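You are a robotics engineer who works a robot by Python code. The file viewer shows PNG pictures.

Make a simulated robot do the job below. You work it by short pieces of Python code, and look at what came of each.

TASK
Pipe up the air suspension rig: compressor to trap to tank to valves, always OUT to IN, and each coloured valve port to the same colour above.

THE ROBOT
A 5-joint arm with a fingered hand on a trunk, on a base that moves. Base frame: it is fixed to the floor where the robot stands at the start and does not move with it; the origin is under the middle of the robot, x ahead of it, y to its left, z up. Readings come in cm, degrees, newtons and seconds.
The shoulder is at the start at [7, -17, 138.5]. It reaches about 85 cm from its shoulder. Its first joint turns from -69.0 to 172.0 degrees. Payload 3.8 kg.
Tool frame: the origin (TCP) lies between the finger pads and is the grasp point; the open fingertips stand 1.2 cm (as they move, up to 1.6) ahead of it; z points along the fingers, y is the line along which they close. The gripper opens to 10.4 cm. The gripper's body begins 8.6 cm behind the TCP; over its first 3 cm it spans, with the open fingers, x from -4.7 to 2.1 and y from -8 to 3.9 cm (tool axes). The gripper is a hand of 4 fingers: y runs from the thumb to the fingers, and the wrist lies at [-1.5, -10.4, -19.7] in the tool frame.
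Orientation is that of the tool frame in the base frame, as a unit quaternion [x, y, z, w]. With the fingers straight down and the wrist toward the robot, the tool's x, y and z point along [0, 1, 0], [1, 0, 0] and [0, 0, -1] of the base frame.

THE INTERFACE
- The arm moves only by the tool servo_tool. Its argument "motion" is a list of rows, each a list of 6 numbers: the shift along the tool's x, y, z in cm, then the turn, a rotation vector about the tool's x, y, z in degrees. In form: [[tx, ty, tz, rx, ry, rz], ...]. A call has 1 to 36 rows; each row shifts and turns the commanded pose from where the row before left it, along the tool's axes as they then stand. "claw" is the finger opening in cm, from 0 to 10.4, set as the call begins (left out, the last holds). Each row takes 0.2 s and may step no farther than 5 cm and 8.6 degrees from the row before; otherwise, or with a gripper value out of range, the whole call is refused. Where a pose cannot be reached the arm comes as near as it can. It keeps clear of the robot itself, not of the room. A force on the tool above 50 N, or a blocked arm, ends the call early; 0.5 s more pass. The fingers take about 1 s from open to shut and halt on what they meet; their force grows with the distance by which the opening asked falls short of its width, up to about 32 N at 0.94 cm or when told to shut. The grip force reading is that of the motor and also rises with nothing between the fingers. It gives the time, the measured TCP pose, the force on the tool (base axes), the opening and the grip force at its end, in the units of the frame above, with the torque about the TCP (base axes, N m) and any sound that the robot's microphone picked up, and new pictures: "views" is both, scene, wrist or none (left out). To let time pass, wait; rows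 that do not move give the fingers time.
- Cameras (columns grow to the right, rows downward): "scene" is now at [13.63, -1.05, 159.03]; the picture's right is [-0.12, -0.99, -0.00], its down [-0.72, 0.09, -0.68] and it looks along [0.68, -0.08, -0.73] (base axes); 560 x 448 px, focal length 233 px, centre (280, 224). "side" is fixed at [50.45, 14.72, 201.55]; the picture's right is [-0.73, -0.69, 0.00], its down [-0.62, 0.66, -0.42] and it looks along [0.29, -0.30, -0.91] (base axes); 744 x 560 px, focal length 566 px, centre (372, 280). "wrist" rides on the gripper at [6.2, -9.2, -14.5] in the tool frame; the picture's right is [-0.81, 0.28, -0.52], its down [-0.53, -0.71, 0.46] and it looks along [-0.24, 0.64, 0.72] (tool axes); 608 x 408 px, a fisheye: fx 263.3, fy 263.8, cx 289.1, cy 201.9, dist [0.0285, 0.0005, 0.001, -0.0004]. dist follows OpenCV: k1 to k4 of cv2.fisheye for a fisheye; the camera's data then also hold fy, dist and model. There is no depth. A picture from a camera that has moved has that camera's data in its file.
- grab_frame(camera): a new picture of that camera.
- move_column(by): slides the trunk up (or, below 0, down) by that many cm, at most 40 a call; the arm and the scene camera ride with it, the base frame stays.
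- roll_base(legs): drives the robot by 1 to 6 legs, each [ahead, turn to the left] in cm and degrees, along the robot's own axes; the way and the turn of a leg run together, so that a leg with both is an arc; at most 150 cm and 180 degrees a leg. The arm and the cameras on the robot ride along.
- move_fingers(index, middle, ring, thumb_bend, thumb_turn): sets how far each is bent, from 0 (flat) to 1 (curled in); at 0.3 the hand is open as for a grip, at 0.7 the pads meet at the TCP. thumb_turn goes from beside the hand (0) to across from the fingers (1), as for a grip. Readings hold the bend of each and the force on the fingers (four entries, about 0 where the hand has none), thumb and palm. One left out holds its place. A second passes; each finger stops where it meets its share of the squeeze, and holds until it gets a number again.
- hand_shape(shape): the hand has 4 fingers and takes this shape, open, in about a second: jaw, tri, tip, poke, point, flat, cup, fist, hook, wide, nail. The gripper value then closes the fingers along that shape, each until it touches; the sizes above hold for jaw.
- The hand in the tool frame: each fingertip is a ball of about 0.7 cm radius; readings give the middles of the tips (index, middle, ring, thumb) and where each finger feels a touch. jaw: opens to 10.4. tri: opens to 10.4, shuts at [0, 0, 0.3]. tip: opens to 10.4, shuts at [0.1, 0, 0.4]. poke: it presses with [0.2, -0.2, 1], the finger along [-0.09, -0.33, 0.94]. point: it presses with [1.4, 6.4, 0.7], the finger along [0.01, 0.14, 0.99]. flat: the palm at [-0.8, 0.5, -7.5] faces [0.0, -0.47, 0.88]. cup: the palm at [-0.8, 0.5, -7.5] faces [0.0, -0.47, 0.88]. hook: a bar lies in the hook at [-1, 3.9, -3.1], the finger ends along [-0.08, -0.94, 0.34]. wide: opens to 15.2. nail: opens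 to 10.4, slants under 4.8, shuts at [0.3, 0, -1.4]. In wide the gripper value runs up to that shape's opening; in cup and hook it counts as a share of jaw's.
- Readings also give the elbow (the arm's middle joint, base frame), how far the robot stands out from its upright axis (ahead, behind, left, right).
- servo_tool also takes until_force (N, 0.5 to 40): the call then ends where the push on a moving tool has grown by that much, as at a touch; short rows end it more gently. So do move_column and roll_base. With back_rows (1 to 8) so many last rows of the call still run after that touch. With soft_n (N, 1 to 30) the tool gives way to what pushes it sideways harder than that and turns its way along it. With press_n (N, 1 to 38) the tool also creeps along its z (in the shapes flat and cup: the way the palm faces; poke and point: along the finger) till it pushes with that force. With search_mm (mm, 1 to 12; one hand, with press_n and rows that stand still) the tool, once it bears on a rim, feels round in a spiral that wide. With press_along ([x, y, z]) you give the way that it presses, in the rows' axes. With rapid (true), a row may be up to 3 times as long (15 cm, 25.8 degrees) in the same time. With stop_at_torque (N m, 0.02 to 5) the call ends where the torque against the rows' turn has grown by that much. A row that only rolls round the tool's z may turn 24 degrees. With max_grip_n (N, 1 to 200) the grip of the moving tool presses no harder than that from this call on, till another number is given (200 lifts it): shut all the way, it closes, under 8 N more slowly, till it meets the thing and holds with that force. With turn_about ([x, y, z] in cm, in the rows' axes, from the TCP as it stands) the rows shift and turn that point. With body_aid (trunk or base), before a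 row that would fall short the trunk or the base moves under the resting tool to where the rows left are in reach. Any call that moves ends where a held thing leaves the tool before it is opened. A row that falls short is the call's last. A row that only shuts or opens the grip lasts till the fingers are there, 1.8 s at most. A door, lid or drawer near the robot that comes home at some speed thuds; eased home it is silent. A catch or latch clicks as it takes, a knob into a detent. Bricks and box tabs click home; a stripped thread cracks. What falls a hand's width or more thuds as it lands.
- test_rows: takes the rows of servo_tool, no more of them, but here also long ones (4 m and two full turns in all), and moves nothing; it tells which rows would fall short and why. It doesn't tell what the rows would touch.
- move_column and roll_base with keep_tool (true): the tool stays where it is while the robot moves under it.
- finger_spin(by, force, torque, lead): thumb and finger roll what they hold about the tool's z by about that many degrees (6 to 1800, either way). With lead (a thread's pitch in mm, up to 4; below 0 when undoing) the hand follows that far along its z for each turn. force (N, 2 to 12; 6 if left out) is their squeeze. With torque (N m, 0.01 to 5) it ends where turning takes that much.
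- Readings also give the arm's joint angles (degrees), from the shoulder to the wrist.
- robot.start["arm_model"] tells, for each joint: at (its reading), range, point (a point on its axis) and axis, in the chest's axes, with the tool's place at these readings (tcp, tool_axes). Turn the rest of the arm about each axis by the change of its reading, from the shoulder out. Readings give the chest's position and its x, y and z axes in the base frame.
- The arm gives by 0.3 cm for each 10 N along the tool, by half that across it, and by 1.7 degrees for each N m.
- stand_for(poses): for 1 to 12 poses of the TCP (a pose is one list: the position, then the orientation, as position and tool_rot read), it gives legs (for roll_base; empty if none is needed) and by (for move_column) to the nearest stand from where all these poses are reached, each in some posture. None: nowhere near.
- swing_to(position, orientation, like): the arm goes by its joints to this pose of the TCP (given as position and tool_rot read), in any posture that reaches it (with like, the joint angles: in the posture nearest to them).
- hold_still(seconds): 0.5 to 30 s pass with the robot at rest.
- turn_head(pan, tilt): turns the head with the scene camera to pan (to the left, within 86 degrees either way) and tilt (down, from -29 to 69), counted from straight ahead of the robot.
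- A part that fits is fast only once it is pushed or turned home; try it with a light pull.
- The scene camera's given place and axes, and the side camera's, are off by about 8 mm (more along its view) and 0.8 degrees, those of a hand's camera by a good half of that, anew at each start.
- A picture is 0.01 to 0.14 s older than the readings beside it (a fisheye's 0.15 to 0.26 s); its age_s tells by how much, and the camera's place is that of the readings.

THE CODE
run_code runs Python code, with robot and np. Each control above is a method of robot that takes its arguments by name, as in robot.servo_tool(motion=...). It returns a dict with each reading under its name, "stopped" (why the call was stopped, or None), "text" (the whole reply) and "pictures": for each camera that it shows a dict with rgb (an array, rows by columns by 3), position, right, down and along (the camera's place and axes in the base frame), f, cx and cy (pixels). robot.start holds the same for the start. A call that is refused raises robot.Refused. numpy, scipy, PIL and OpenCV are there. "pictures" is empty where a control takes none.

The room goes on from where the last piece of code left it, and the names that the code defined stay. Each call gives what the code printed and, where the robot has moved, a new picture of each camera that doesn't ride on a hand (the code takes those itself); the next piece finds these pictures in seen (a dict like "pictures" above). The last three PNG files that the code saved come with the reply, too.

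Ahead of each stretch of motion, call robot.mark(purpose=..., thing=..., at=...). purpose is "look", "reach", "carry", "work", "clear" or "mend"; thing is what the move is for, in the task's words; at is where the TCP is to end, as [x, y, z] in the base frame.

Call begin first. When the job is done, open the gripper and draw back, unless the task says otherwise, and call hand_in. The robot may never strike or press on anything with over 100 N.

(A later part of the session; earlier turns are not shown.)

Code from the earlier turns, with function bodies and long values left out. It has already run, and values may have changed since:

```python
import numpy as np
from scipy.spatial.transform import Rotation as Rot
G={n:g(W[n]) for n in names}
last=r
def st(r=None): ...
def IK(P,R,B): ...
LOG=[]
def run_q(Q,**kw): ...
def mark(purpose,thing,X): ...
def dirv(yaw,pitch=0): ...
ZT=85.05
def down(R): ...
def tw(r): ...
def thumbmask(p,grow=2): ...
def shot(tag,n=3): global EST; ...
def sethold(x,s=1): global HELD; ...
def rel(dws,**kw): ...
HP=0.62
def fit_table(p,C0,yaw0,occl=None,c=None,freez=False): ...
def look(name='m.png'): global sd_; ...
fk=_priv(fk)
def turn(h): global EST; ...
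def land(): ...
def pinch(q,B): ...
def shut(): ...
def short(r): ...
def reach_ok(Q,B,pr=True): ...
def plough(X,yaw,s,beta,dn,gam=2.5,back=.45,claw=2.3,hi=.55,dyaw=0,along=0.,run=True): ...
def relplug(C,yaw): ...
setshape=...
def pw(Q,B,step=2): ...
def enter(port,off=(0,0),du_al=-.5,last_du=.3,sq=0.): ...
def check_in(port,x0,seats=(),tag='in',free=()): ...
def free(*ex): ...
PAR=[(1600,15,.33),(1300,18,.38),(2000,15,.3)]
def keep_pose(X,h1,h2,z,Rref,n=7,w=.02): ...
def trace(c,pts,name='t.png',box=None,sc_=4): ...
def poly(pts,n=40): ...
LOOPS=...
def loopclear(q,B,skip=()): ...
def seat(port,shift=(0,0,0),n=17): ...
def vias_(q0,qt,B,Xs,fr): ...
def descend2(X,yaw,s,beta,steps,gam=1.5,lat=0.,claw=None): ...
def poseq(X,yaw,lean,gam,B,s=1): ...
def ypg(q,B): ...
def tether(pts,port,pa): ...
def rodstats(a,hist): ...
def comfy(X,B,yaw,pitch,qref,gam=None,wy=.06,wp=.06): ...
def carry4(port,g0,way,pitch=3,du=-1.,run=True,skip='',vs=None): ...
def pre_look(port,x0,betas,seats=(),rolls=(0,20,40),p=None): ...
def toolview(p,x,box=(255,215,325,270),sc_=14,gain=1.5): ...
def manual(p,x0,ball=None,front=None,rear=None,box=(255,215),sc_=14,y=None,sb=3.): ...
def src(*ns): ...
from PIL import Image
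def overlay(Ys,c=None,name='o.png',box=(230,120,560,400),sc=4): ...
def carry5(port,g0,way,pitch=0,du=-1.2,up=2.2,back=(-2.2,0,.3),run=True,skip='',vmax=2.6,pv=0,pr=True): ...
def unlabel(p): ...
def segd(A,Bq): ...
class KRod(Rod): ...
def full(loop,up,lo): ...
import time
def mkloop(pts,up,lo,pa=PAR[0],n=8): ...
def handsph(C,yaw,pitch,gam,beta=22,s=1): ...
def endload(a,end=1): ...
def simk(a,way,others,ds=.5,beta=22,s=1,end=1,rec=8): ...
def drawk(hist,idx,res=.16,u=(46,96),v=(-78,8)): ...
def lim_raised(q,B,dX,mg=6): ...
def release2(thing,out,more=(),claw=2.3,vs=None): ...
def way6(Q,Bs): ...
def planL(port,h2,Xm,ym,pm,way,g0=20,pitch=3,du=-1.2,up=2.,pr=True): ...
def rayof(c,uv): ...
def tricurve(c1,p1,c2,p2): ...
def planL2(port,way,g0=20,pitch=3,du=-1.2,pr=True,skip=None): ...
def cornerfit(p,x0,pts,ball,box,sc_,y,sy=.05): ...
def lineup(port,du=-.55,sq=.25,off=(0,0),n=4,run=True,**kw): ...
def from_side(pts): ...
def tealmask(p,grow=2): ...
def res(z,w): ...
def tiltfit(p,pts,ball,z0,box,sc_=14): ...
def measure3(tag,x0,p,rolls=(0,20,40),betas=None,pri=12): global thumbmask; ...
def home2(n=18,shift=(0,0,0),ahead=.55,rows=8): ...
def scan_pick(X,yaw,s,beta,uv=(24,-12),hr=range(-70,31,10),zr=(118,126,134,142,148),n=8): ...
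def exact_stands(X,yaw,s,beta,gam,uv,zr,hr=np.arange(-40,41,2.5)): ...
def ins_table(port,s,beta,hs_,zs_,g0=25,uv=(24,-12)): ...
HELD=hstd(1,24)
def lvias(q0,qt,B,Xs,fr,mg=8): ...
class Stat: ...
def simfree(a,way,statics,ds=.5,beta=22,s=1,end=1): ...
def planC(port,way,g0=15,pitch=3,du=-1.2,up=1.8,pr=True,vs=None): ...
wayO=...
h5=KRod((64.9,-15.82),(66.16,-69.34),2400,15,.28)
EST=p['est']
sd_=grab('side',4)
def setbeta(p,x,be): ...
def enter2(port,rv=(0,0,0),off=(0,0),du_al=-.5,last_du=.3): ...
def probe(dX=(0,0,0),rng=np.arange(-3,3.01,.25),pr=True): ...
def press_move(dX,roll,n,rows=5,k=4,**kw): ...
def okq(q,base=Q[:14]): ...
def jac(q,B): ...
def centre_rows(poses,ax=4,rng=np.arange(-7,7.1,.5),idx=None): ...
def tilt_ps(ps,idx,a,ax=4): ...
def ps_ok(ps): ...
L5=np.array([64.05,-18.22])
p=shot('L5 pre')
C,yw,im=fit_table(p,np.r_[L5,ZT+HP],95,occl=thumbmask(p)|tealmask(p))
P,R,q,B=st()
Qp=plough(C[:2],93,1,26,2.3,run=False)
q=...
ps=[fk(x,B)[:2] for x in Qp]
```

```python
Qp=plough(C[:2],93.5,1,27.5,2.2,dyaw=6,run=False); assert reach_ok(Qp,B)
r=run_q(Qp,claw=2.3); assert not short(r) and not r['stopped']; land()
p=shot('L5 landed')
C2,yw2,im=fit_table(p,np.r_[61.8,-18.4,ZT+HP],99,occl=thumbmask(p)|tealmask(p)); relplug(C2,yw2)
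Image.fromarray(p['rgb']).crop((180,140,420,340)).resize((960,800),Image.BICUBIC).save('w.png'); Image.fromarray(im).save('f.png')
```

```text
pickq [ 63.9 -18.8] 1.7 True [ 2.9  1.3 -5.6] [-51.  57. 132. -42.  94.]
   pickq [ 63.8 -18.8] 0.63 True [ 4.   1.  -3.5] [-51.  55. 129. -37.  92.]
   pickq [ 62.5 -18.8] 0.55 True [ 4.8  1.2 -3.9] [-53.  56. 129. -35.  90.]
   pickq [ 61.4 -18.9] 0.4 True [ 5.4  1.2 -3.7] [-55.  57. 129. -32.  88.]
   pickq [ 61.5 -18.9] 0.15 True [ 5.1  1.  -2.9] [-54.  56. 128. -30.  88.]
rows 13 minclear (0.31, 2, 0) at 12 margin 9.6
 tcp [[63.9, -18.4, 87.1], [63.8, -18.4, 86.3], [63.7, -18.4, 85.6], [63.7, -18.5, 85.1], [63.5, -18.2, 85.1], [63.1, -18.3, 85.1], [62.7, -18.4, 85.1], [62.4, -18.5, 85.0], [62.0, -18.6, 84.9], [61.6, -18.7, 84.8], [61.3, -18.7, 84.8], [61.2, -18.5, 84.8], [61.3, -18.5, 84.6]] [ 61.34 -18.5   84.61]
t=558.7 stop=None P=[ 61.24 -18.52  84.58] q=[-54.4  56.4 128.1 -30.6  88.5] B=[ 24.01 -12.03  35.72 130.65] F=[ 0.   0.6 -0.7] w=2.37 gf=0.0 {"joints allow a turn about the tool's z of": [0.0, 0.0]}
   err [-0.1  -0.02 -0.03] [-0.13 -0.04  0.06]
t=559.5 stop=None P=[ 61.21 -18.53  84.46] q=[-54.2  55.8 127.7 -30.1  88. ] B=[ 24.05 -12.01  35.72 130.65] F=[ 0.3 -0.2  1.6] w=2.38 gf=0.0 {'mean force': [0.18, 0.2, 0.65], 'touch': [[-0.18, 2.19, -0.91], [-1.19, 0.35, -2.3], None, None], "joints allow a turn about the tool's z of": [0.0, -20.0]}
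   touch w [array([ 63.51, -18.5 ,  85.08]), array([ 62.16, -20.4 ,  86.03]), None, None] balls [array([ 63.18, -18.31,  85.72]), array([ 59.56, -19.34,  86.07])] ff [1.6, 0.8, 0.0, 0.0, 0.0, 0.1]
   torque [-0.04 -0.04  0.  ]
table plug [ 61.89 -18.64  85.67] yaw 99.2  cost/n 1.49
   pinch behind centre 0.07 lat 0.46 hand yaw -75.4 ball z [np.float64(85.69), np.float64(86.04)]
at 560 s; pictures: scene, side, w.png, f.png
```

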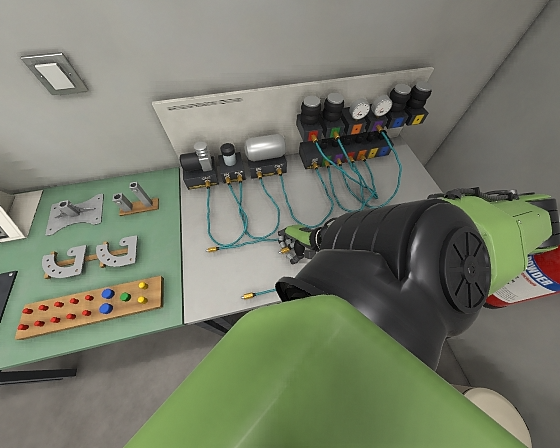

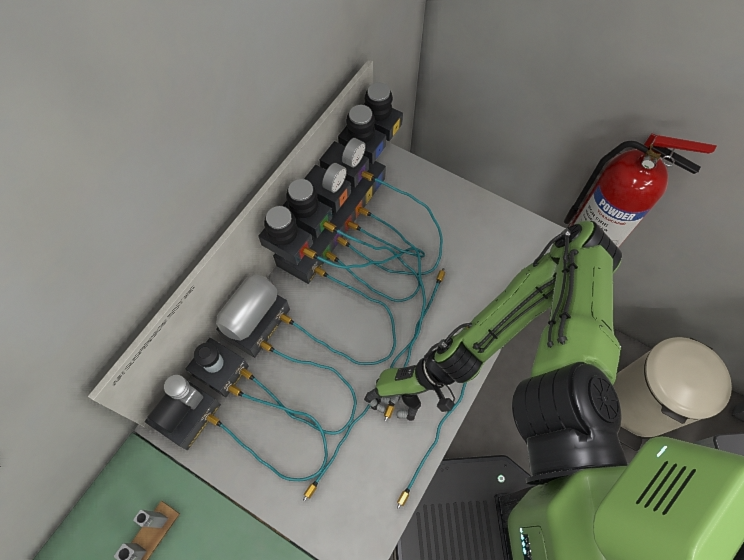

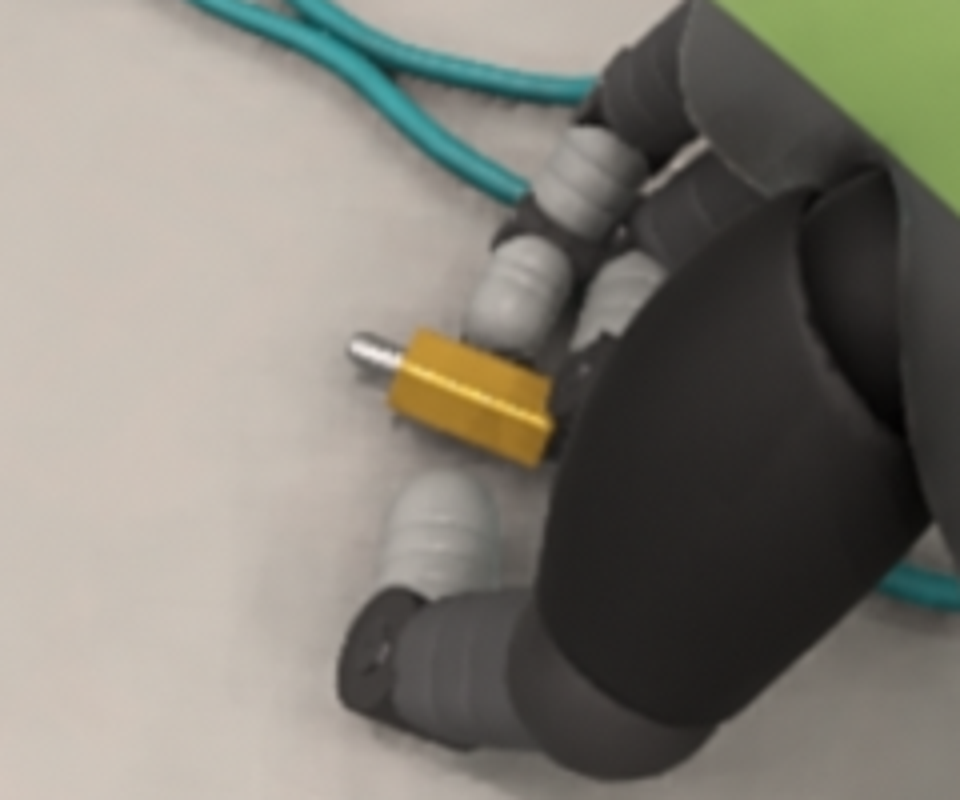

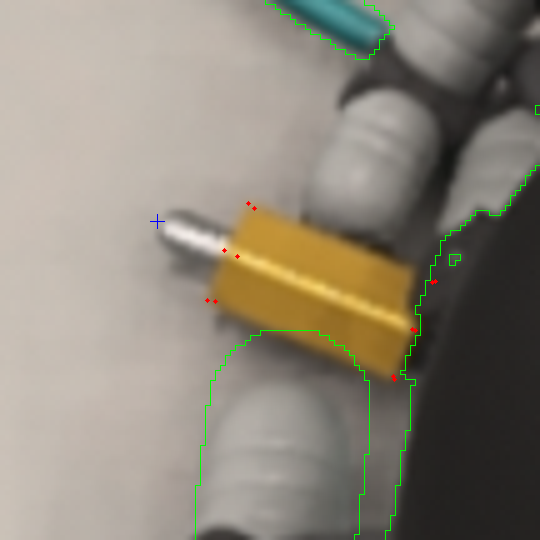

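```python
d=dirv(100)
r=rel([-d*.3,[0,0,0]],press_n=3,press_along=down(EST[1])); tw(r)
r=shut()
p=shot('L5 shut')
C2,yw2,im=fit_table(p,np.r_[61.5,-18.7,ZT+HP],103,occl=thumbmask(p)|tealmask(p),freez=True); relplug(C2,yw2)
Image.fromarray(p['rgb']).crop((180,140,420,340)).resize((960,800),Image.BICUBIC).save('w.png'); Image.fromarray(im).save('f.png')
```

```text
t=560.3 stop=None P=[ 61.53 -18.51  84.49] q=[-54.3  56.2 127.6 -29.9  88.3] B=[ 24.02 -11.99  35.72 130.65] F=[-0.2  1.6  3.9] w=2.3 gf=0.0 {'touch': [[-0.33, 2.09, -0.98], None, None, None], "joints allow a turn about the tool's z of": [0.0, 0.0]}
   touch w [array([ 63.77, -18.65,  85.11]), None, None, None] balls [array([ 63.41, -18.44,  85.82]), array([ 59.88, -19.31,  86.11])] ff [4.2, 0.0, 0.0, 0.0, 0.0, 0.1]
t=563.6 stop=None P=[ 61.28 -18.68  84.29] q=[-54.4  56.2 127.4 -29.9  88.4] B=[ 24.02 -12.02  35.72 130.64] F=[-0.6 -0.2  2.2] w=0.81 gf=18.8 {'mean force': [-0.13, -0.33, 3.03], 'touch': [[0.41, 0.49, -1.14], None, None, [0.47, -0.72, -1.31]], "joints allow a turn about the tool's z of": [0.0, 0.0]}
   touch w [array([ 61.86, -18.64,  85.46]), None, None, array([ 60.7 , -18.95,  85.72])] balls [array([ 62.39, -18.63,  85.82]), array([ 60.27, -19.35,  85.95])] ff [22.3, 0.0, 0.0, 0.1, 22.6, 0.1]
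Traceback (most recent call last):
  File "code377", line 3, in <module>
    r=shut()
  File "code127", line 4, in shut
    assert r['grasp_force']>20 and t[0] is not None and t[3] is not None and t[0][1]-t[3][1]>1.05; return r
           ^^^^^^^^^^^^^^^^^^^^^^^^^^^^^^^^^^^^^^^^^^^^^^^^^^^^^^^^^^^^^^^^^^^^^^^^^^^^^^^^^^^^^^
AssertionError
at 564 s; pictures: scene, side
```

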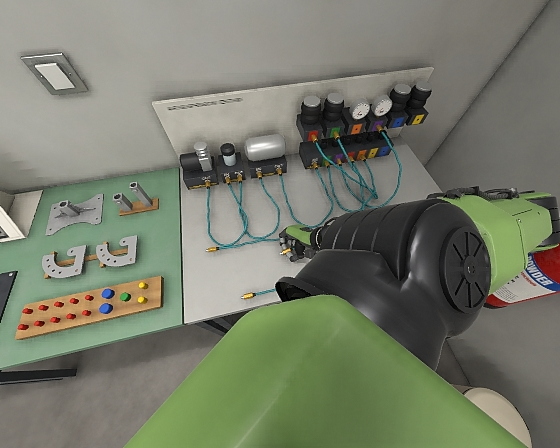

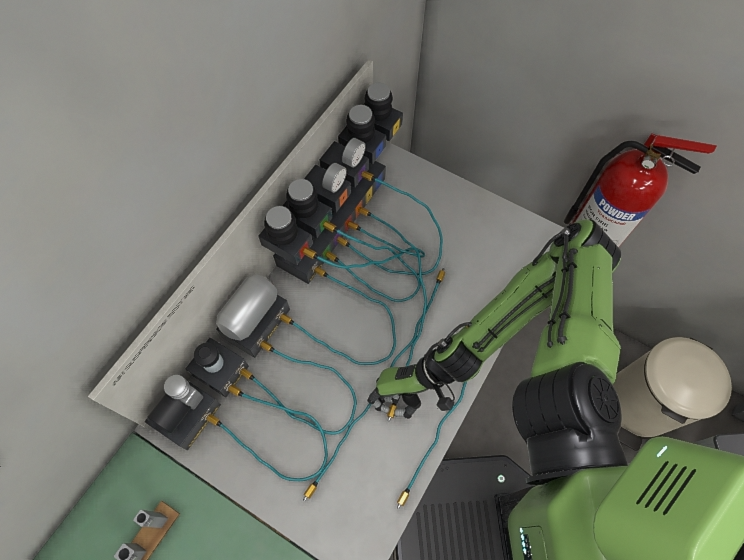

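```python
print([(l['time_s'],l['grasp_force'],l['finger forces'][0],l['grip_width']) for l in LOG[-40:]])
p=shot('L5 shut')
C2,yw2,im=fit_table(p,np.r_[61.3,-18.7,ZT+HP],103,occl=thumbmask(p)|tealmask(p),freez=True); relplug(C2,yw2)
Image.fromarray(p['rgb']).crop((180,140,420,340)).resize((960,800),Image.BICUBIC).save('w.png'); Image.fromarray(im).save('f.png'); print(last['text'])
```

```text
[(480.1, 15.0, 13.8, 0.74), (482.6, 14.8, 13.0, 0.72), (488.1, 14.4, 14.1, 0.77), (489.8, 6.2, 4.8, 0.77), (491.2, 17.9, 0.0, 0.01), (495.6, 0.1, 0.0, 2.25), (496.9, 0.2, 0.0, 2.25), (500.0, 0.1, 0.1, 2.25), (501.1, 0.0, 0.1, 2.25), (502.0, 0.0, 0.1, 2.29), (504.0, 0.1, 0.0, 2.29), (505.7, 0.0, 0.1, 2.28), (507.7, 32.6, 31.5, 0.49), (509.9, 31.5, 31.1, 0.48), (512.8, 31.6, 30.4, 0.5), (513.9, 31.9, 31.0, 0.5), (515.1, 32.3, 31.1, 0.5), (516.6, 31.9, 29.9, 0.44), (518.2, 32.4, 29.3, 0.32), (518.9, 0.1, 0.1, 0.83), (521.7, 0.1, 0.0, 2.29), (522.8, 0.1, 0.0, 2.29), (526.1, 0.0, 0.0, 2.29), (528.0, 0.0, 0.0, 2.29), (528.8, 0.1, 3.5, 2.32), (531.0, 31.6, 29.2, 0.8), (537.3, 15.1, 12.1, 0.74), (539.6, 19.2, 17.9, 0.8), (541.4, 13.4, 10.2, 0.81), (542.0, 13.2, 10.9, 0.8), (543.5, 12.7, 13.6, 0.79), (545.6, 21.6, 21.5, 0.82), (547.4, 22.3, 17.4, 0.59), (548.0, 0.1, 0.0, 0.86), (553.7, 0.0, 0.0, 1.47), (555.7, 0.1, 0.1, 1.47), (558.7, 0.0, 0.0, 2.37), (559.5, 0.0, 1.6, 2.38), (560.3, 0.0, 4.2, 2.3), (563.6, 18.8, 22.3, 0.81)]
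table plug [ 61.35 -18.91  85.75] yaw 81.3 [-29.25 -20.2 ] cost/n 2.59
   pinch behind centre 0.07 lat -0.01 hand yaw -75.3 ball z [np.float64(85.83), np.float64(85.95)]
time_s: 563.6
position: [63.81, -5.75, 84.29]
tool_rot: [0.52, 0.827, 0.085, -0.197]
force: [-0.5, -0.3, 2.2]
mean force: [-0.13, -0.33, 3.03]
wrist_torque: [-0.02, 0.0, -0.03]
grip_width: 0.81
grasp_force: 18.8
shape: nail
bend: [0.75, 1.0, 1.0, 0.5, 1.0]
finger forces: [22.3, 0.0, 0.0, 0.1, 22.6, 0.1]
fingertips: [[0.46, 0.98, -1.55], [-0.93, -0.17, -5.99], [-2.59, -0.31, -6.64], [0.3, -1.25, -1.6]]
touch: [[0.41, 0.49, -1.14], -, -, [0.47, -0.72, -1.31]]
joint angles: [-54.4, 56.2, 0.0, 127.4, 0.0, -29.9, 88.4]
elbow: [54.76, -41.96, 117.18]
joints allow a turn about the tool's z of: [0.0, 0.0]
trunk travel left (down, up): [-75.9, 18.1]
robot x, y, heading: [26.26, -6.56, 47.6]
stands out: [31.5, 27.2, 30.9, 53.2]
chest position: [25.97, -6.85, 130.64]
chest axes: [[0.6753, 0.7375, 0.0003], [-0.7375, 0.6753, 0.0001], [-0.0001, -0.0003, 1.0]]
head pan, tilt: [-48.1, 59.9]
at 564 s; pictures: w.png, f.png
```

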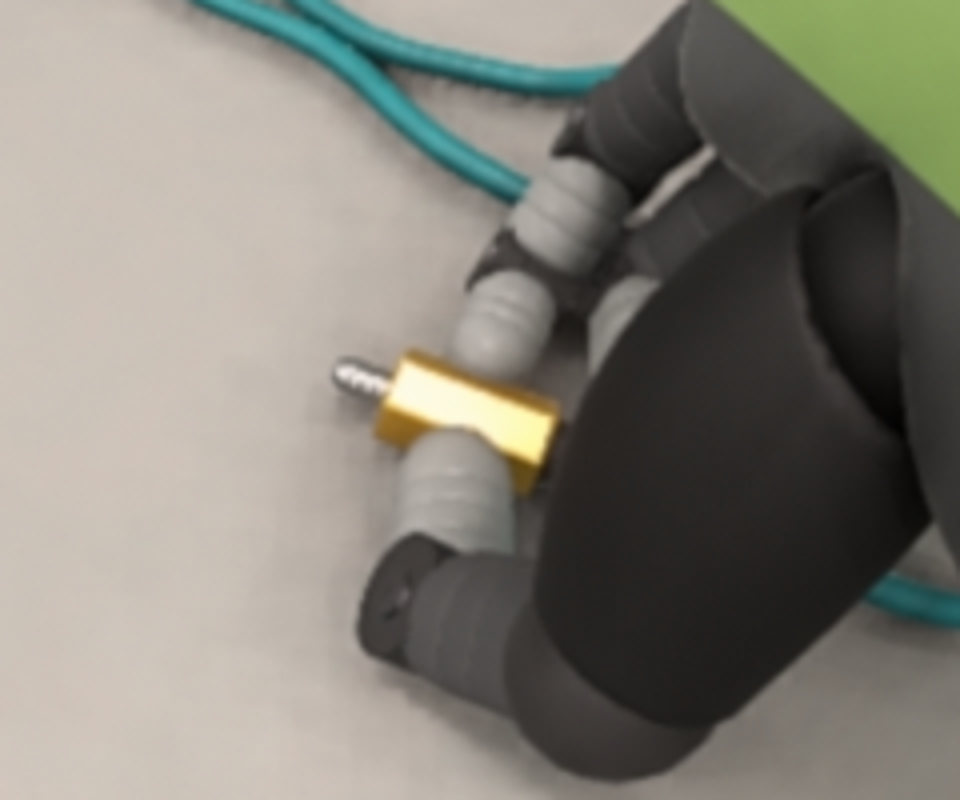

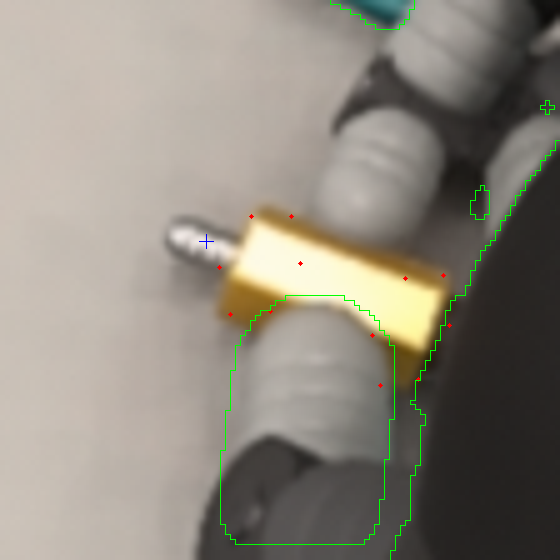

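```python
prev=None
for i,l in enumerate(LOG):
    t=l.get('touch')
    if t and t[0] is not None and t[3] is not None and l['grasp_force']>15 and prev is not None and prev['grasp_force']<3:
        nx=LOG[min(i+1,len(LOG)-1)]; tn=nx.get('touch') or [None]*4
        print(l['time_s'],'gf',l['grasp_force'],'w',l['grip_width'],'touch',t[0],t[3],'tips',l['fingertips'][0],l['fingertips'][3],'| next',nx['grasp_force'],nx['grip_width'],tn[0],tn[3])
    prev=l
```

```text
18.1 gf 16.2 w 0.53 touch [-0.1, 0.29, 0.67] [0.05, -0.47, 0.36] tips [0.22, 0.56, 0.33] [0.05, -0.77, 0.21] | next 7.1 0.39 [-0.1, 0.23, 0.67] [-0.16, -0.52, 0.65]
70.1 gf 31.9 w 0.84 touch [0.42, 0.68, -1.05] [0.4, -0.83, -1.25] tips [0.23, 1.1, -1.45] [0.4, -1.13, -1.55] | next 14.2 0.76 [0.41, 0.6, -1.11] [0.43, -0.87, -1.12]
105.1 gf 32.3 w 0.84 touch [0.22, 0.67, -0.63] [0.03, -0.67, -0.98] tips [0.3, 1.17, -1.38] [0.2, -1.22, -1.53] | next 13.8 0.72 [0.08, 0.63, -0.98] [0.03, -0.71, -1.25]
151.1 gf 32.1 w 0.22 touch [0.57, 0.31, -0.88] [0.63, -1.07, -0.77] tips [0.41, 0.65, -1.29] [0.35, -1.49, -1.32] | next 14.1 0.29 [0.27, 0.28, -0.88] [0.65, -1.02, -0.96]
178.8 gf 31.4 w 0.63 touch [0.57, 0.49, -1.02] [0.4, -0.87, -1.12] tips [0.39, 0.86, -1.4] [0.26, -1.22, -1.47] | next 14.0 0.57 [0.33, 0.47, -1.0] [0.34, -0.77, -1.14]
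223.3 gf 32.1 w 0.6 touch [0.07, 0.6, -0.91] [0.14, -0.85, -1.01] tips [0.44, 1.06, -1.35] [0.25, -1.3, -1.34] | next 14.4 0.5 [0.77, 0.48, -1.29] [0.26, -0.74, -1.23]
256.9 gf 32.0 w 0.84 touch [-0.02, 0.57, -0.86] [0.1, -0.61, -0.85] tips [0.38, 1.18, -1.4] [0.28, -1.3, -1.47] | next 14.6 0.85 [0.07, 0.63, -0.97] [0.09, -0.8, -1.01]
299.6 gf 32.6 w 0.78 touch [0.38, 0.64, -1.13] [0.45, -0.75, -1.08] tips [0.31, 1.0, -1.36] [0.26, -1.25, -1.51] | next 14.0 0.79 [0.39, 0.62, -1.04] [0.37, -0.7, -1.2]
339.2 gf 32.2 w 0.69 touch [-0.01, 0.63, -0.89] [0.22, -0.82, -1.05] tips [0.29, 0.97, -1.32] [0.31, -1.16, -1.47] | next 14.6 0.68 [0.21, 0.47, -1.09] [0.23, -0.82, -1.17]
366.4 gf 31.8 w 0.66 touch [0.21, 0.59, -1.01] [0.18, -0.74, -1.06] tips [0.42, 1.04, -1.3] [0.26, -1.2, -1.54] | next 14.2 0.72 [0.08, 0.56, -1.07] [0.09, -0.68, -1.07]
439.3 gf 31.6 w 0.83 touch [0.06, 0.59, -0.85] [0.16, -0.8, -0.93] tips [0.37, 0.97, -1.42] [0.33, -1.3, -1.49] | next 14.2 0.78 [0.36, 0.57, -1.42] [0.23, -0.68, -1.2]
477.9 gf 31.6 w 0.71 touch [0.27, 0.62, -1.26] [0.41, -0.8, -1.25] tips [0.43, 1.06, -1.5] [0.32, -1.3, -1.55] | next 15.0 0.74 [0.41, 0.56, -1.13] [0.38, -0.86, -1.0]
507.7 gf 32.6 w 0.49 touch [0.42, 0.6, -1.18] [0.23, -0.7, -1.4] tips [0.39, 0.89, -1.23] [0.36, -1.13, -1.59] | next 31.5 0.48 [0.41, 0.6, -1.22] [0.3, -0.7, -1.38]
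531.0 gf 31.6 w 0.8 touch [0.32, 0.54, -1.09] [0.3, -0.86, -1.23] tips [0.29, 0.93, -1.38] [0.26, -1.26, -1.54] | next 15.1 0.74 [0.3, 0.4, -1.02] [0.29, -0.85, -1.19]
563.6 gf 18.8 w 0.81 touch [0.41, 0.49, -1.14] [0.47, -0.72, -1.31] tips [0.46, 0.98, -1.55] [0.3, -1.25, -1.6] | next 18.8 0.81 [0.41, 0.49, -1.14] [0.47, -0.72, -1.31]
at 564 s; pictures: none, as the robot has not moved
```

```python
P,R=EST; dw=dirv(103); Cw=np.array([61.3,-18.6,ZT+.72]); Ct=R.T@(Cw-P); dt=R.T@dw; print(Ct,dt,np.degrees(np.arcsin(dt[2])))
x0=np.r_[Ct,24.5,0,30]; box=(255,215,335,280)
Image.fromarray(toolview(p,x0,box,14,gain=1.0)).save('t.png')
```

```text
[ 0.67 -0.07 -1.32] [0.91 0.03 0.41] 24.3830488147961
at 564 s; pictures: t.png
```

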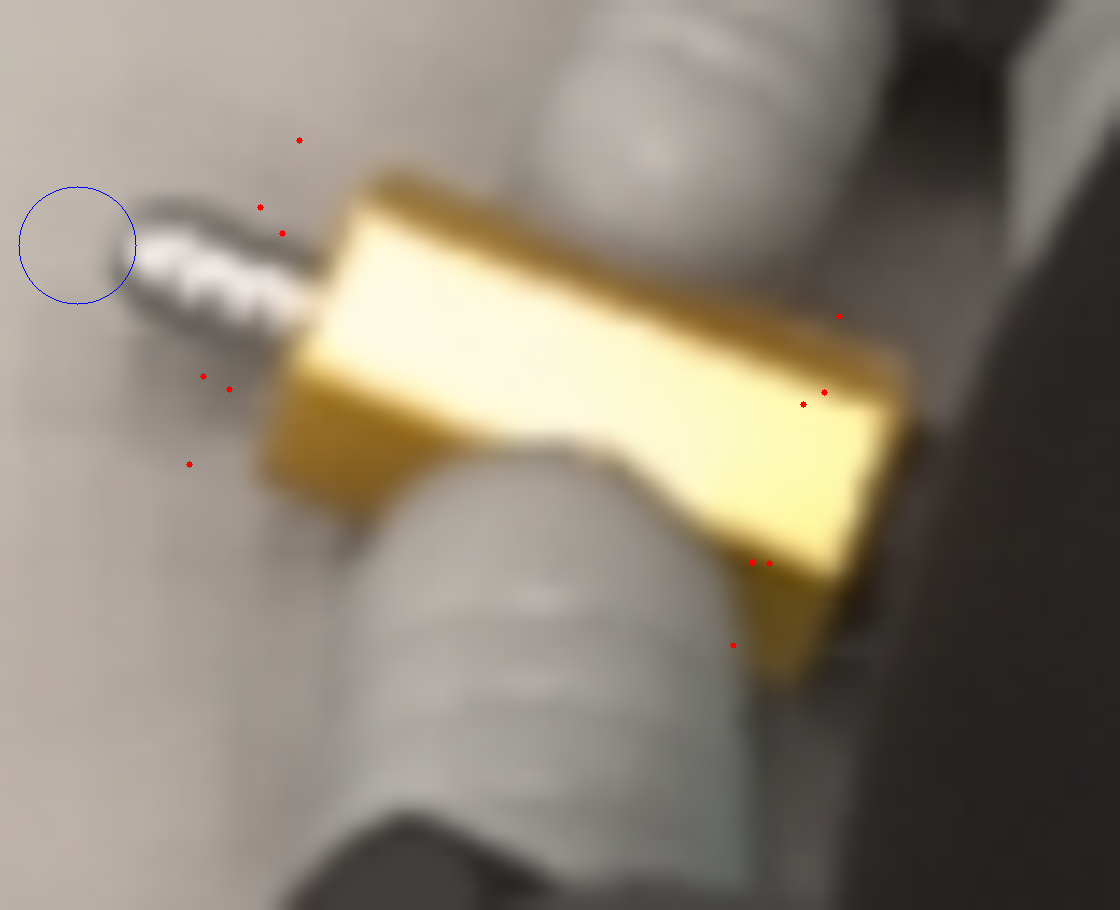

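```python
pts=[(385,160),(357,200),(295,368),(250,475),(912,355),(900,410),(835,580),(790,695)]
x=cornerfit(p,x0,pts,(175,262),box,14,-.12,.08); sethold(x,1)
Image.fromarray(toolview(p,x,box,14,gain=1.0)).save('t.png'); print(EST[0]+EST[1]@HELD['C'],EST[1]@HELD['d'])
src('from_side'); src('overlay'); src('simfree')
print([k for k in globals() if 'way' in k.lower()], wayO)
```

```text
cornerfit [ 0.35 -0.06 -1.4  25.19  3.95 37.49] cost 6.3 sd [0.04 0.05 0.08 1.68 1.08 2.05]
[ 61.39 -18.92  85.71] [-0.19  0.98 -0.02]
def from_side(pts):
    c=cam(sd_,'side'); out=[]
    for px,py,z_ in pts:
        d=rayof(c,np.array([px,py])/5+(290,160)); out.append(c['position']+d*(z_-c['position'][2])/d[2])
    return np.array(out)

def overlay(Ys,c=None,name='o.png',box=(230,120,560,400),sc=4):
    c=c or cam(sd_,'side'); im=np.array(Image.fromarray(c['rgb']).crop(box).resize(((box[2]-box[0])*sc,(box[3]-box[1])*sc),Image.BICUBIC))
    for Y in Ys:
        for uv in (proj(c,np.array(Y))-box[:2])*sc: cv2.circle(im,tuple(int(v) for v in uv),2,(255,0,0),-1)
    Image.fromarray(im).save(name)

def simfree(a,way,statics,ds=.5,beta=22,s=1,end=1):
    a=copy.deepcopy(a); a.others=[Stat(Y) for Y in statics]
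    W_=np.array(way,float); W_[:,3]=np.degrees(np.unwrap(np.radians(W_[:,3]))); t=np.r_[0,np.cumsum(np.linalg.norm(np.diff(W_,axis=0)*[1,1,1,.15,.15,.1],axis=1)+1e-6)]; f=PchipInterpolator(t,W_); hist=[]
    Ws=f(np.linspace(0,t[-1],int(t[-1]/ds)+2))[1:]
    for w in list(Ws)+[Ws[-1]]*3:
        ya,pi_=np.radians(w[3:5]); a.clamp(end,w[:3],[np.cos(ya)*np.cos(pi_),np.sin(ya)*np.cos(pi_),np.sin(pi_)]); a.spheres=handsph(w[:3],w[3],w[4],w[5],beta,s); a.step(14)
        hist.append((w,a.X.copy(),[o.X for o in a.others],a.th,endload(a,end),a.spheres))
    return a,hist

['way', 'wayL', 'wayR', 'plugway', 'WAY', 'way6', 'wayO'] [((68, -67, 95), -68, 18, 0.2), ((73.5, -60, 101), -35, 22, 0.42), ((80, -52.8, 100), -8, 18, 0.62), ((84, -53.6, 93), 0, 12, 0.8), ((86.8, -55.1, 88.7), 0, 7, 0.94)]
at 564 s; pictures: t.png
```

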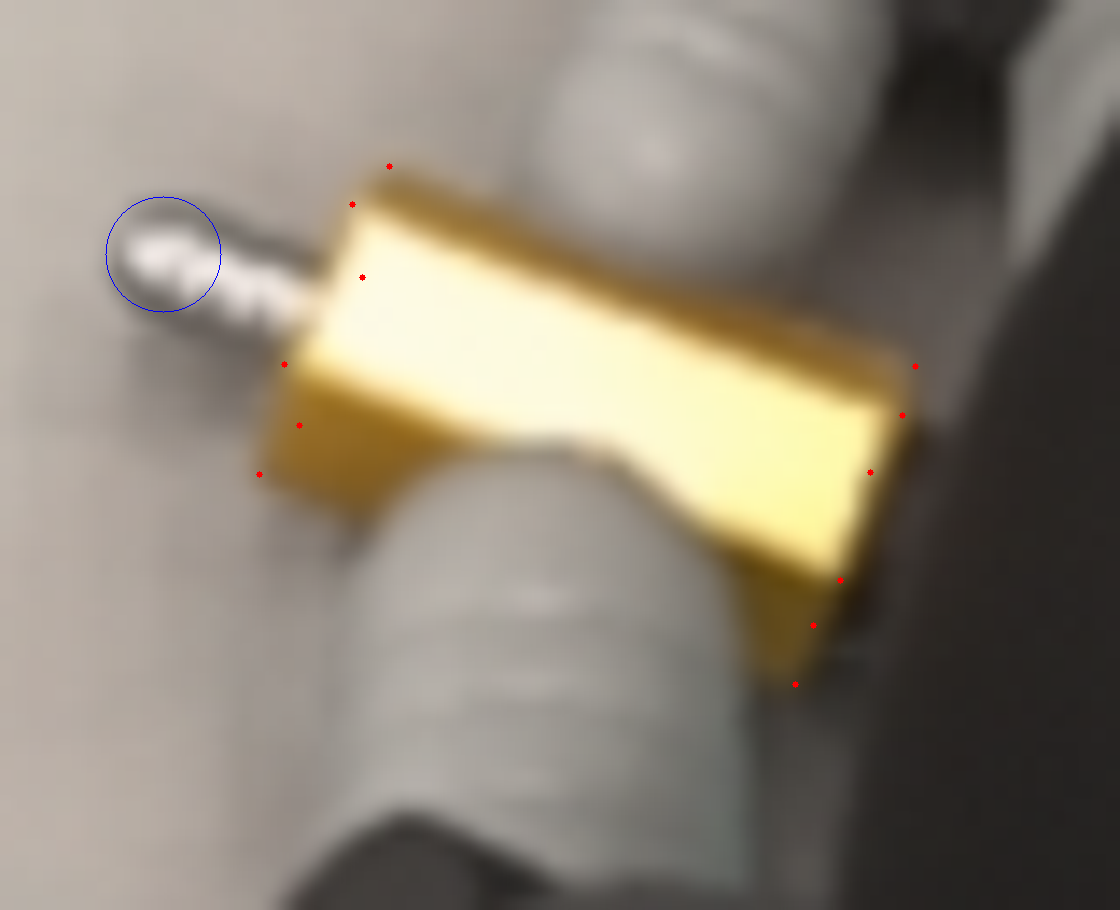

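```python
ins_table('uO',1,19,(35.7,28,22,18),(122,130.7,140,147),0,uv=B[:2])
```

```text
uO 122 35.7 None
   uO 122 28 gam -18.3 [  14.   60.   94. -110.  104.] body 69 [] (1.59, 'uG') 12.2 (1.9, 'G', 37)
   uO 122 22 gam -6.9 [  27.   51.   91. -110.   96.] body 62 [] (1.95, 'uG') 12.2 (2.2, 'G', 9)
   uO 122 18 gam -0.4 [  34.   45.   88. -109.   92.] body 58 [] (1.98, 'uP') 11.6 (2.4, 'P', 1)
   uO 130.7 35.7 gam -27.2 [  -7.   64.   88. -103.  122.] body 74 [(17, 12, -0.12)] (1.14, 'uG') 12.2 (1.4, 'G', 38)
   uO 130.7 28 gam -14.0 [   9.   55.   88. -100.  111.] body 64 [] (1.75, 'uG') 13.1 (2.0, 'G', 36)
   uO 130.7 22 gam -4.9 [ 20.  47.  85. -99. 103.] body 56 [] (2.0, 'uG') 13.3 (2.2, 'G', 9)
   uO 130.7 18 gam 0.6 [ 26.  42.  83. -99.  99.] body 53 [] (1.9, 'uP') 13.1 (2.3, 'P', 1)
   uO 140 35.7 gam -17.6 [ -4.  55.  77. -89. 125.] body 65 [] (1.62, 'uG') 13.4 (1.9, 'G', 37)
   uO 140 28 gam -7.6 [  8.  49.  76. -87. 115.] body 58 [] (1.94, 'uG') 14.2 (2.2, 'G', 9)
   uO 140 22 gam -0.4 [ 17.  42.  74. -86. 107.] body 51 [] (1.98, 'uP') 14.2 (2.4, 'P', 1)
   uO 140 18 gam 4.1 [ 22.  38.  72. -85. 103.] body 48 [] (1.6, 'uP') 14.2 (2.0, 'P', 1)
   uO 147 35.7 gam -10.4 [ -1.  49.  65. -76. 125.] body 59 [] (1.88, 'uG') 14.4 (2.1, 'G', 36)
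   uO 147 28 gam -2.2 [ 10.  44.  64. -75. 116.] body 53 [] (2.07, 'uG') 14.9 (2.3, 'G', 9)
   uO 147 22 gam 3.8 [ 18.  38.  61. -73. 109.] body 47 [] (1.63, 'uP') 14.9 (2.0, 'P', 1)
   uO 147 18 gam 7.6 [ 23.  35.  59. -72. 104.] body 44 [] (1.32, 'uP') 14.9 (1.7, 'P', 1)
at 564 s; pictures: none, as the robot has not moved
```

```python
LOOPS['R']=poly([(89,-34.65,100),(86,-35.2,99.6),(83,-37,98.8),(80,-40,97.3),(78,-44,95),(76.5,-48.5,91.8),(75,-52,88.8),(73.8,-52.8,86.5),(75.5,-52,85.6),(79,-51.5,85.6),(83,-51.2,86.3),(86,-50.9,87.2),(89,-50.6,87.6)])
sd0=sd_; 
Oh=poly([(91.2,-55.2,87.6),(87,-55.2,87.5),(82,-54.8,87.6),(77.5,-53.3,89),(74.5,-51,90),(72,-47.5,89.5),(69,-43.5,87.5),(66.3,-38,86.2),(64.6,-31,85.6),(62.8,-25,85.5),(61.4,-18.9,85.7)],60)
print(np.linalg.norm(np.diff(Oh,axis=0),axis=1).sum())
overlay([LOOPS['R'],LOOPS['G'],LOOPS['P'],Oh])
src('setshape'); print(PAR, h5.GJ,h5.EI,h5.mu)
wayU=[((76,-37,102.5),35,20,.35),((81.3,-45,104.3),12,14,.65),((85,-49,102),2,7,.86)]
Q1,qm,Q2,W6=planL('uO',19,(70,-30,95),58,20,wayU,g0=0,pitch=3)
```

```text
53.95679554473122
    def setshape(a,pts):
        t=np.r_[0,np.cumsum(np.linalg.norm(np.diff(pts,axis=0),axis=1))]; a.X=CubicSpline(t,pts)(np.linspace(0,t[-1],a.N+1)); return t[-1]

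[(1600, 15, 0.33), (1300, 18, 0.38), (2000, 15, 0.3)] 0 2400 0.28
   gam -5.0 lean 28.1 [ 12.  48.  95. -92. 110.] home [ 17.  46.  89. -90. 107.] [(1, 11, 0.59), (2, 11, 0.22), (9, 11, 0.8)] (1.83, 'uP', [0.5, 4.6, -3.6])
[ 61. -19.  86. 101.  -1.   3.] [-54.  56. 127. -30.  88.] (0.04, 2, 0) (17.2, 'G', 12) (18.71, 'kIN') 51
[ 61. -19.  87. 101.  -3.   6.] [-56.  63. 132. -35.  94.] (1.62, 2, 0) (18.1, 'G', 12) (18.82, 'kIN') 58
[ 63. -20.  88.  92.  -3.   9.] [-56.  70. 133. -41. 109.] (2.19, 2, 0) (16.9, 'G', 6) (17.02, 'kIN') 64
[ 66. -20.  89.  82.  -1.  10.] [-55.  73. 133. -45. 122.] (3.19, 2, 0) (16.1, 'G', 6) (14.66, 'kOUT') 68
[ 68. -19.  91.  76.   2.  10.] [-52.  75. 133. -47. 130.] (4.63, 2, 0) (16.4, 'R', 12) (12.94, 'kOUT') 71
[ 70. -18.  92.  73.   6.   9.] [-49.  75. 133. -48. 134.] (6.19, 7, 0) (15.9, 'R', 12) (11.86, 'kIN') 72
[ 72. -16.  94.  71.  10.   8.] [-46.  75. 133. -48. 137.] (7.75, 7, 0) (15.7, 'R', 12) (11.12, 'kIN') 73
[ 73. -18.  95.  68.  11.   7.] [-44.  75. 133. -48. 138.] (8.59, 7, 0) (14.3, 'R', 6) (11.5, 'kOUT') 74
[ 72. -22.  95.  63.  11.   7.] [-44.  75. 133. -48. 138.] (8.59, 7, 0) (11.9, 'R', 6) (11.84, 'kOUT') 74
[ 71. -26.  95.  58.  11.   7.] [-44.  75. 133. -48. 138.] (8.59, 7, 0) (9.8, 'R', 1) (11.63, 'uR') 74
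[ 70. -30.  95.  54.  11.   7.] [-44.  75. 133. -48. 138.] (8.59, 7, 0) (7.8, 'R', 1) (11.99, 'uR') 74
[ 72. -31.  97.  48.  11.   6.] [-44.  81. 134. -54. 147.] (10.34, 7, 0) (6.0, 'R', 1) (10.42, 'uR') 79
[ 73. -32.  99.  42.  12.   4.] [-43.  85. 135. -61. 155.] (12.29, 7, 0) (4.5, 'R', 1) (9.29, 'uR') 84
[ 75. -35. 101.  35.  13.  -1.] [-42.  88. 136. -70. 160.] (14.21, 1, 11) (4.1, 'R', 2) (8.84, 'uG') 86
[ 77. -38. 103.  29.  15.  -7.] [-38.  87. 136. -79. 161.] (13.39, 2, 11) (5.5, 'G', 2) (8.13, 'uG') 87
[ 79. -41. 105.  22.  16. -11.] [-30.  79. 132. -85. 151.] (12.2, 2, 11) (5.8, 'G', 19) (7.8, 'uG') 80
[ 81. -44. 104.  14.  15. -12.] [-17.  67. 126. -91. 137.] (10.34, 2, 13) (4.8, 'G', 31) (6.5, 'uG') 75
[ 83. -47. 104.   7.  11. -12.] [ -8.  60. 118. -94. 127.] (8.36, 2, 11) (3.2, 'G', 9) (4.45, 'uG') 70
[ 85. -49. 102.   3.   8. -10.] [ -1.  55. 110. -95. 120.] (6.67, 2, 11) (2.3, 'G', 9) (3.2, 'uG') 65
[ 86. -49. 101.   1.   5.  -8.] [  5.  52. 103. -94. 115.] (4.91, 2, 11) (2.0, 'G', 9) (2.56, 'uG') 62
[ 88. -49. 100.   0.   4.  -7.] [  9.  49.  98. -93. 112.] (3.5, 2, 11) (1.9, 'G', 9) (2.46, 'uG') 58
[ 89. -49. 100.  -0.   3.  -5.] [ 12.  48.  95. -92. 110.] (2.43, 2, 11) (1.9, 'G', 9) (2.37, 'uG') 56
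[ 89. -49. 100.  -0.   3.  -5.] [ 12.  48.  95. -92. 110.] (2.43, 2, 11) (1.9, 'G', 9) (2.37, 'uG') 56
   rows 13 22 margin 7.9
at 564 s; pictures: o.png
```

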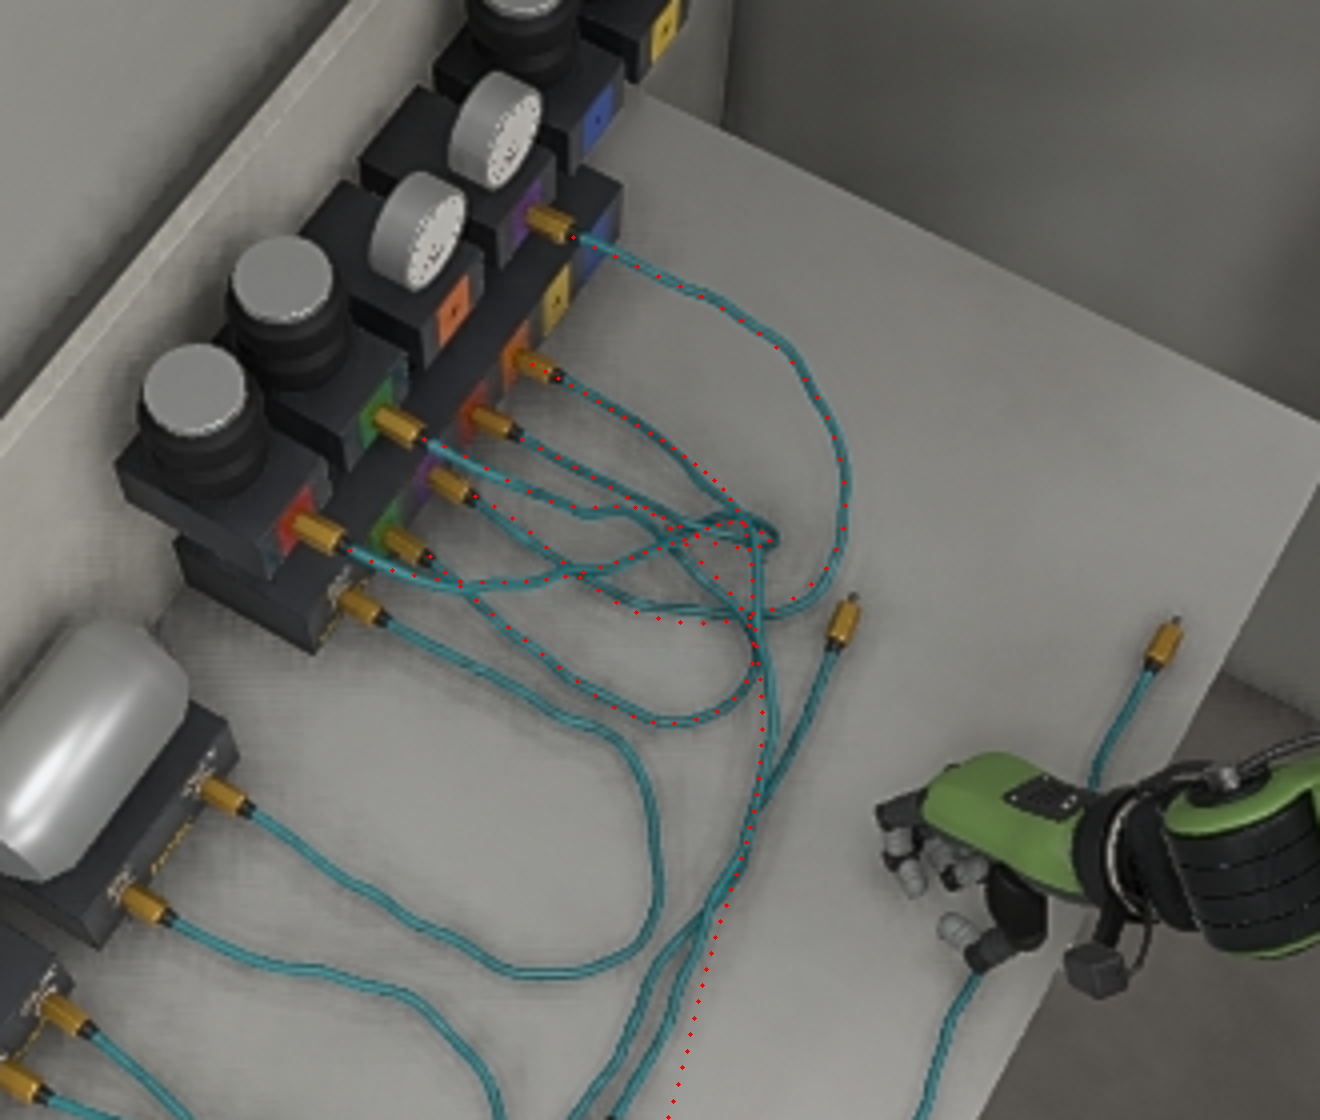

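```python
wayU=[((77.5,-39,102.5),38,16,.45),((82,-45.8,104),14,12,.7),((85.3,-49,101.8),2,7,.88)]
Q1,qm,Q2,W6=planL('uO',15,(69.5,-31.5,95),62,14,wayU,g0=0,pitch=2)
a0=KRod((0,0),(0,53),*PAR[0]); a0.GJ=1200; a0.th0=0; setshape(a0,Oh); a0.clamp(0,G['lO']-[1.2,0,0],[1,0,0]); a0.th=a0.theta(a0.X)[0]; a0.th0=-a0.th; a0.th=0
t0=time.time(); a1,hist=simfree(a0,W6,[LOOPS[k][::2] for k in 'GPR'],beta=22); print(time.time()-t0,len(hist))
Image.fromarray(drawk(hist,np.linspace(0,len(hist)-1,9).astype(int))).save('s.png')
```

```text
gam -0.2 lean 27.1 [ 18.  42.  93. -92. 103.] home [ 23.  40.  87. -90. 101.] [(1, 11, 0.54), (2, 11, 0.21), (9, 11, 0.8)] (1.49, 'uP', [0.5, 4.6, -3.6])
[ 61. -19.  86. 101.  -1.   3.] [-54.  56. 127. -30.  88.] (0.04, 2, 0) (17.2, 'G', 12) (18.71, 'kIN') 51
[ 61. -19.  87. 101.  -3.   6.] [-56.  64. 132. -35.  95.] (1.61, 2, 0) (18.0, 'G', 12) (18.77, 'kIN') 58
[ 63. -18.  89.  93.   0.   9.] [-56.  69. 132. -37. 110.] (2.6, 2, 0) (17.7, 'G', 12) (17.1, 'kIN') 64
[ 65. -17.  90.  87.   4.  10.] [-53.  71. 132. -38. 119.] (3.81, 2, 0) (17.9, 'G', 12) (14.95, 'kIN') 66
[ 68. -16.  91.  84.   7.   9.] [-50.  71. 131. -38. 123.] (5.0, 7, 0) (17.7, 'R', 12) (13.09, 'kIN') 68
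[ 70. -15.  93.  83.  10.   7.] [-47.  72. 131. -38. 124.] (6.36, 7, 0) (17.0, 'R', 12) (11.68, 'kIN') 69
[ 72. -14.  94.  82.  12.   4.] [-43.  72. 130. -38. 125.] (7.88, 7, 0) (16.4, 'R', 12) (10.94, 'kIN') 70
[ 73. -17.  95.  79.  13.   3.] [-41.  72. 129. -38. 125.] (8.71, 7, 0) (14.5, 'R', 12) (11.17, 'kIN') 70
[ 73. -22.  95.  73.  13.   3.] [-41.  72. 129. -38. 125.] (8.71, 7, 0) (11.5, 'R', 6) (11.69, 'kOUT') 70
[ 71. -27.  95.  67.  13.   3.] [-41.  72. 129. -38. 125.] (8.71, 7, 0) (9.4, 'R', 6) (11.35, 'uR') 70
[ 70. -31.  95.  62.  13.   3.] [-41.  72. 129. -38. 125.] (8.71, 7, 0) (7.3, 'R', 1) (12.06, 'uR') 70
[ 71. -33.  96.  53.  13.   3.] [-40.  74. 130. -45. 133.] (9.65, 7, 0) (5.0, 'R', 1) (10.89, 'uR') 73
[ 73. -35.  98.  47.  13.   1.] [-37.  75. 130. -51. 137.] (11.34, 7, 0) (3.2, 'R', 1) (9.48, 'uG') 75
[ 75. -37. 100.  42.  14.  -3.] [-34.  76. 131. -58. 139.] (13.32, 1, 11) (2.7, 'R', 2) (7.49, 'uG') 76
[ 78. -39. 103.  37.  15.  -8.] [-29.  76. 131. -66. 139.] (12.01, 1, 11) (4.2, 'G', 2) (6.63, 'uG') 76
[ 80. -42. 105.  29.  15. -12.] [-21.  70. 129. -75. 133.] (10.88, 2, 13) (5.4, 'G', 19) (7.04, 'uG') 74
[ 81. -45. 104.  17.  13. -11.] [ -8.  58. 122. -86. 121.] (9.51, 2, 13) (4.4, 'G', 32) (6.12, 'uG') 68
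[ 84. -47. 103.   7.  10.  -7.] [  2.  51. 114. -92. 114.] (7.52, 2, 11) (3.0, 'G', 9) (4.08, 'uG') 61
[ 85. -49. 102.   2.   7.  -5.] [  8.  47. 106. -93. 111.] (5.87, 2, 11) (2.3, 'G', 9) (2.96, 'uG') 56
[ 87. -49. 101.   0.   5.  -2.] [ 14.  44.  99. -93. 107.] (4.17, 2, 11) (2.1, 'G', 9) (2.56, 'uG') 53
[ 88. -49. 100.  -0.   3.  -1.] [ 17.  42.  94. -93. 104.] (2.92, 2, 11) (2.0, 'G', 9) (2.21, 'uP') 51
[ 89. -49. 100.   0.   2.  -0.] [ 18.  42.  93. -92. 103.] (2.41, 2, 11) (1.9, 'P', 1) (2.02, 'uP') 50
   rows 13 21 margin 9.8
9.06479811668396 142
at 564 s; pictures: s.png
```

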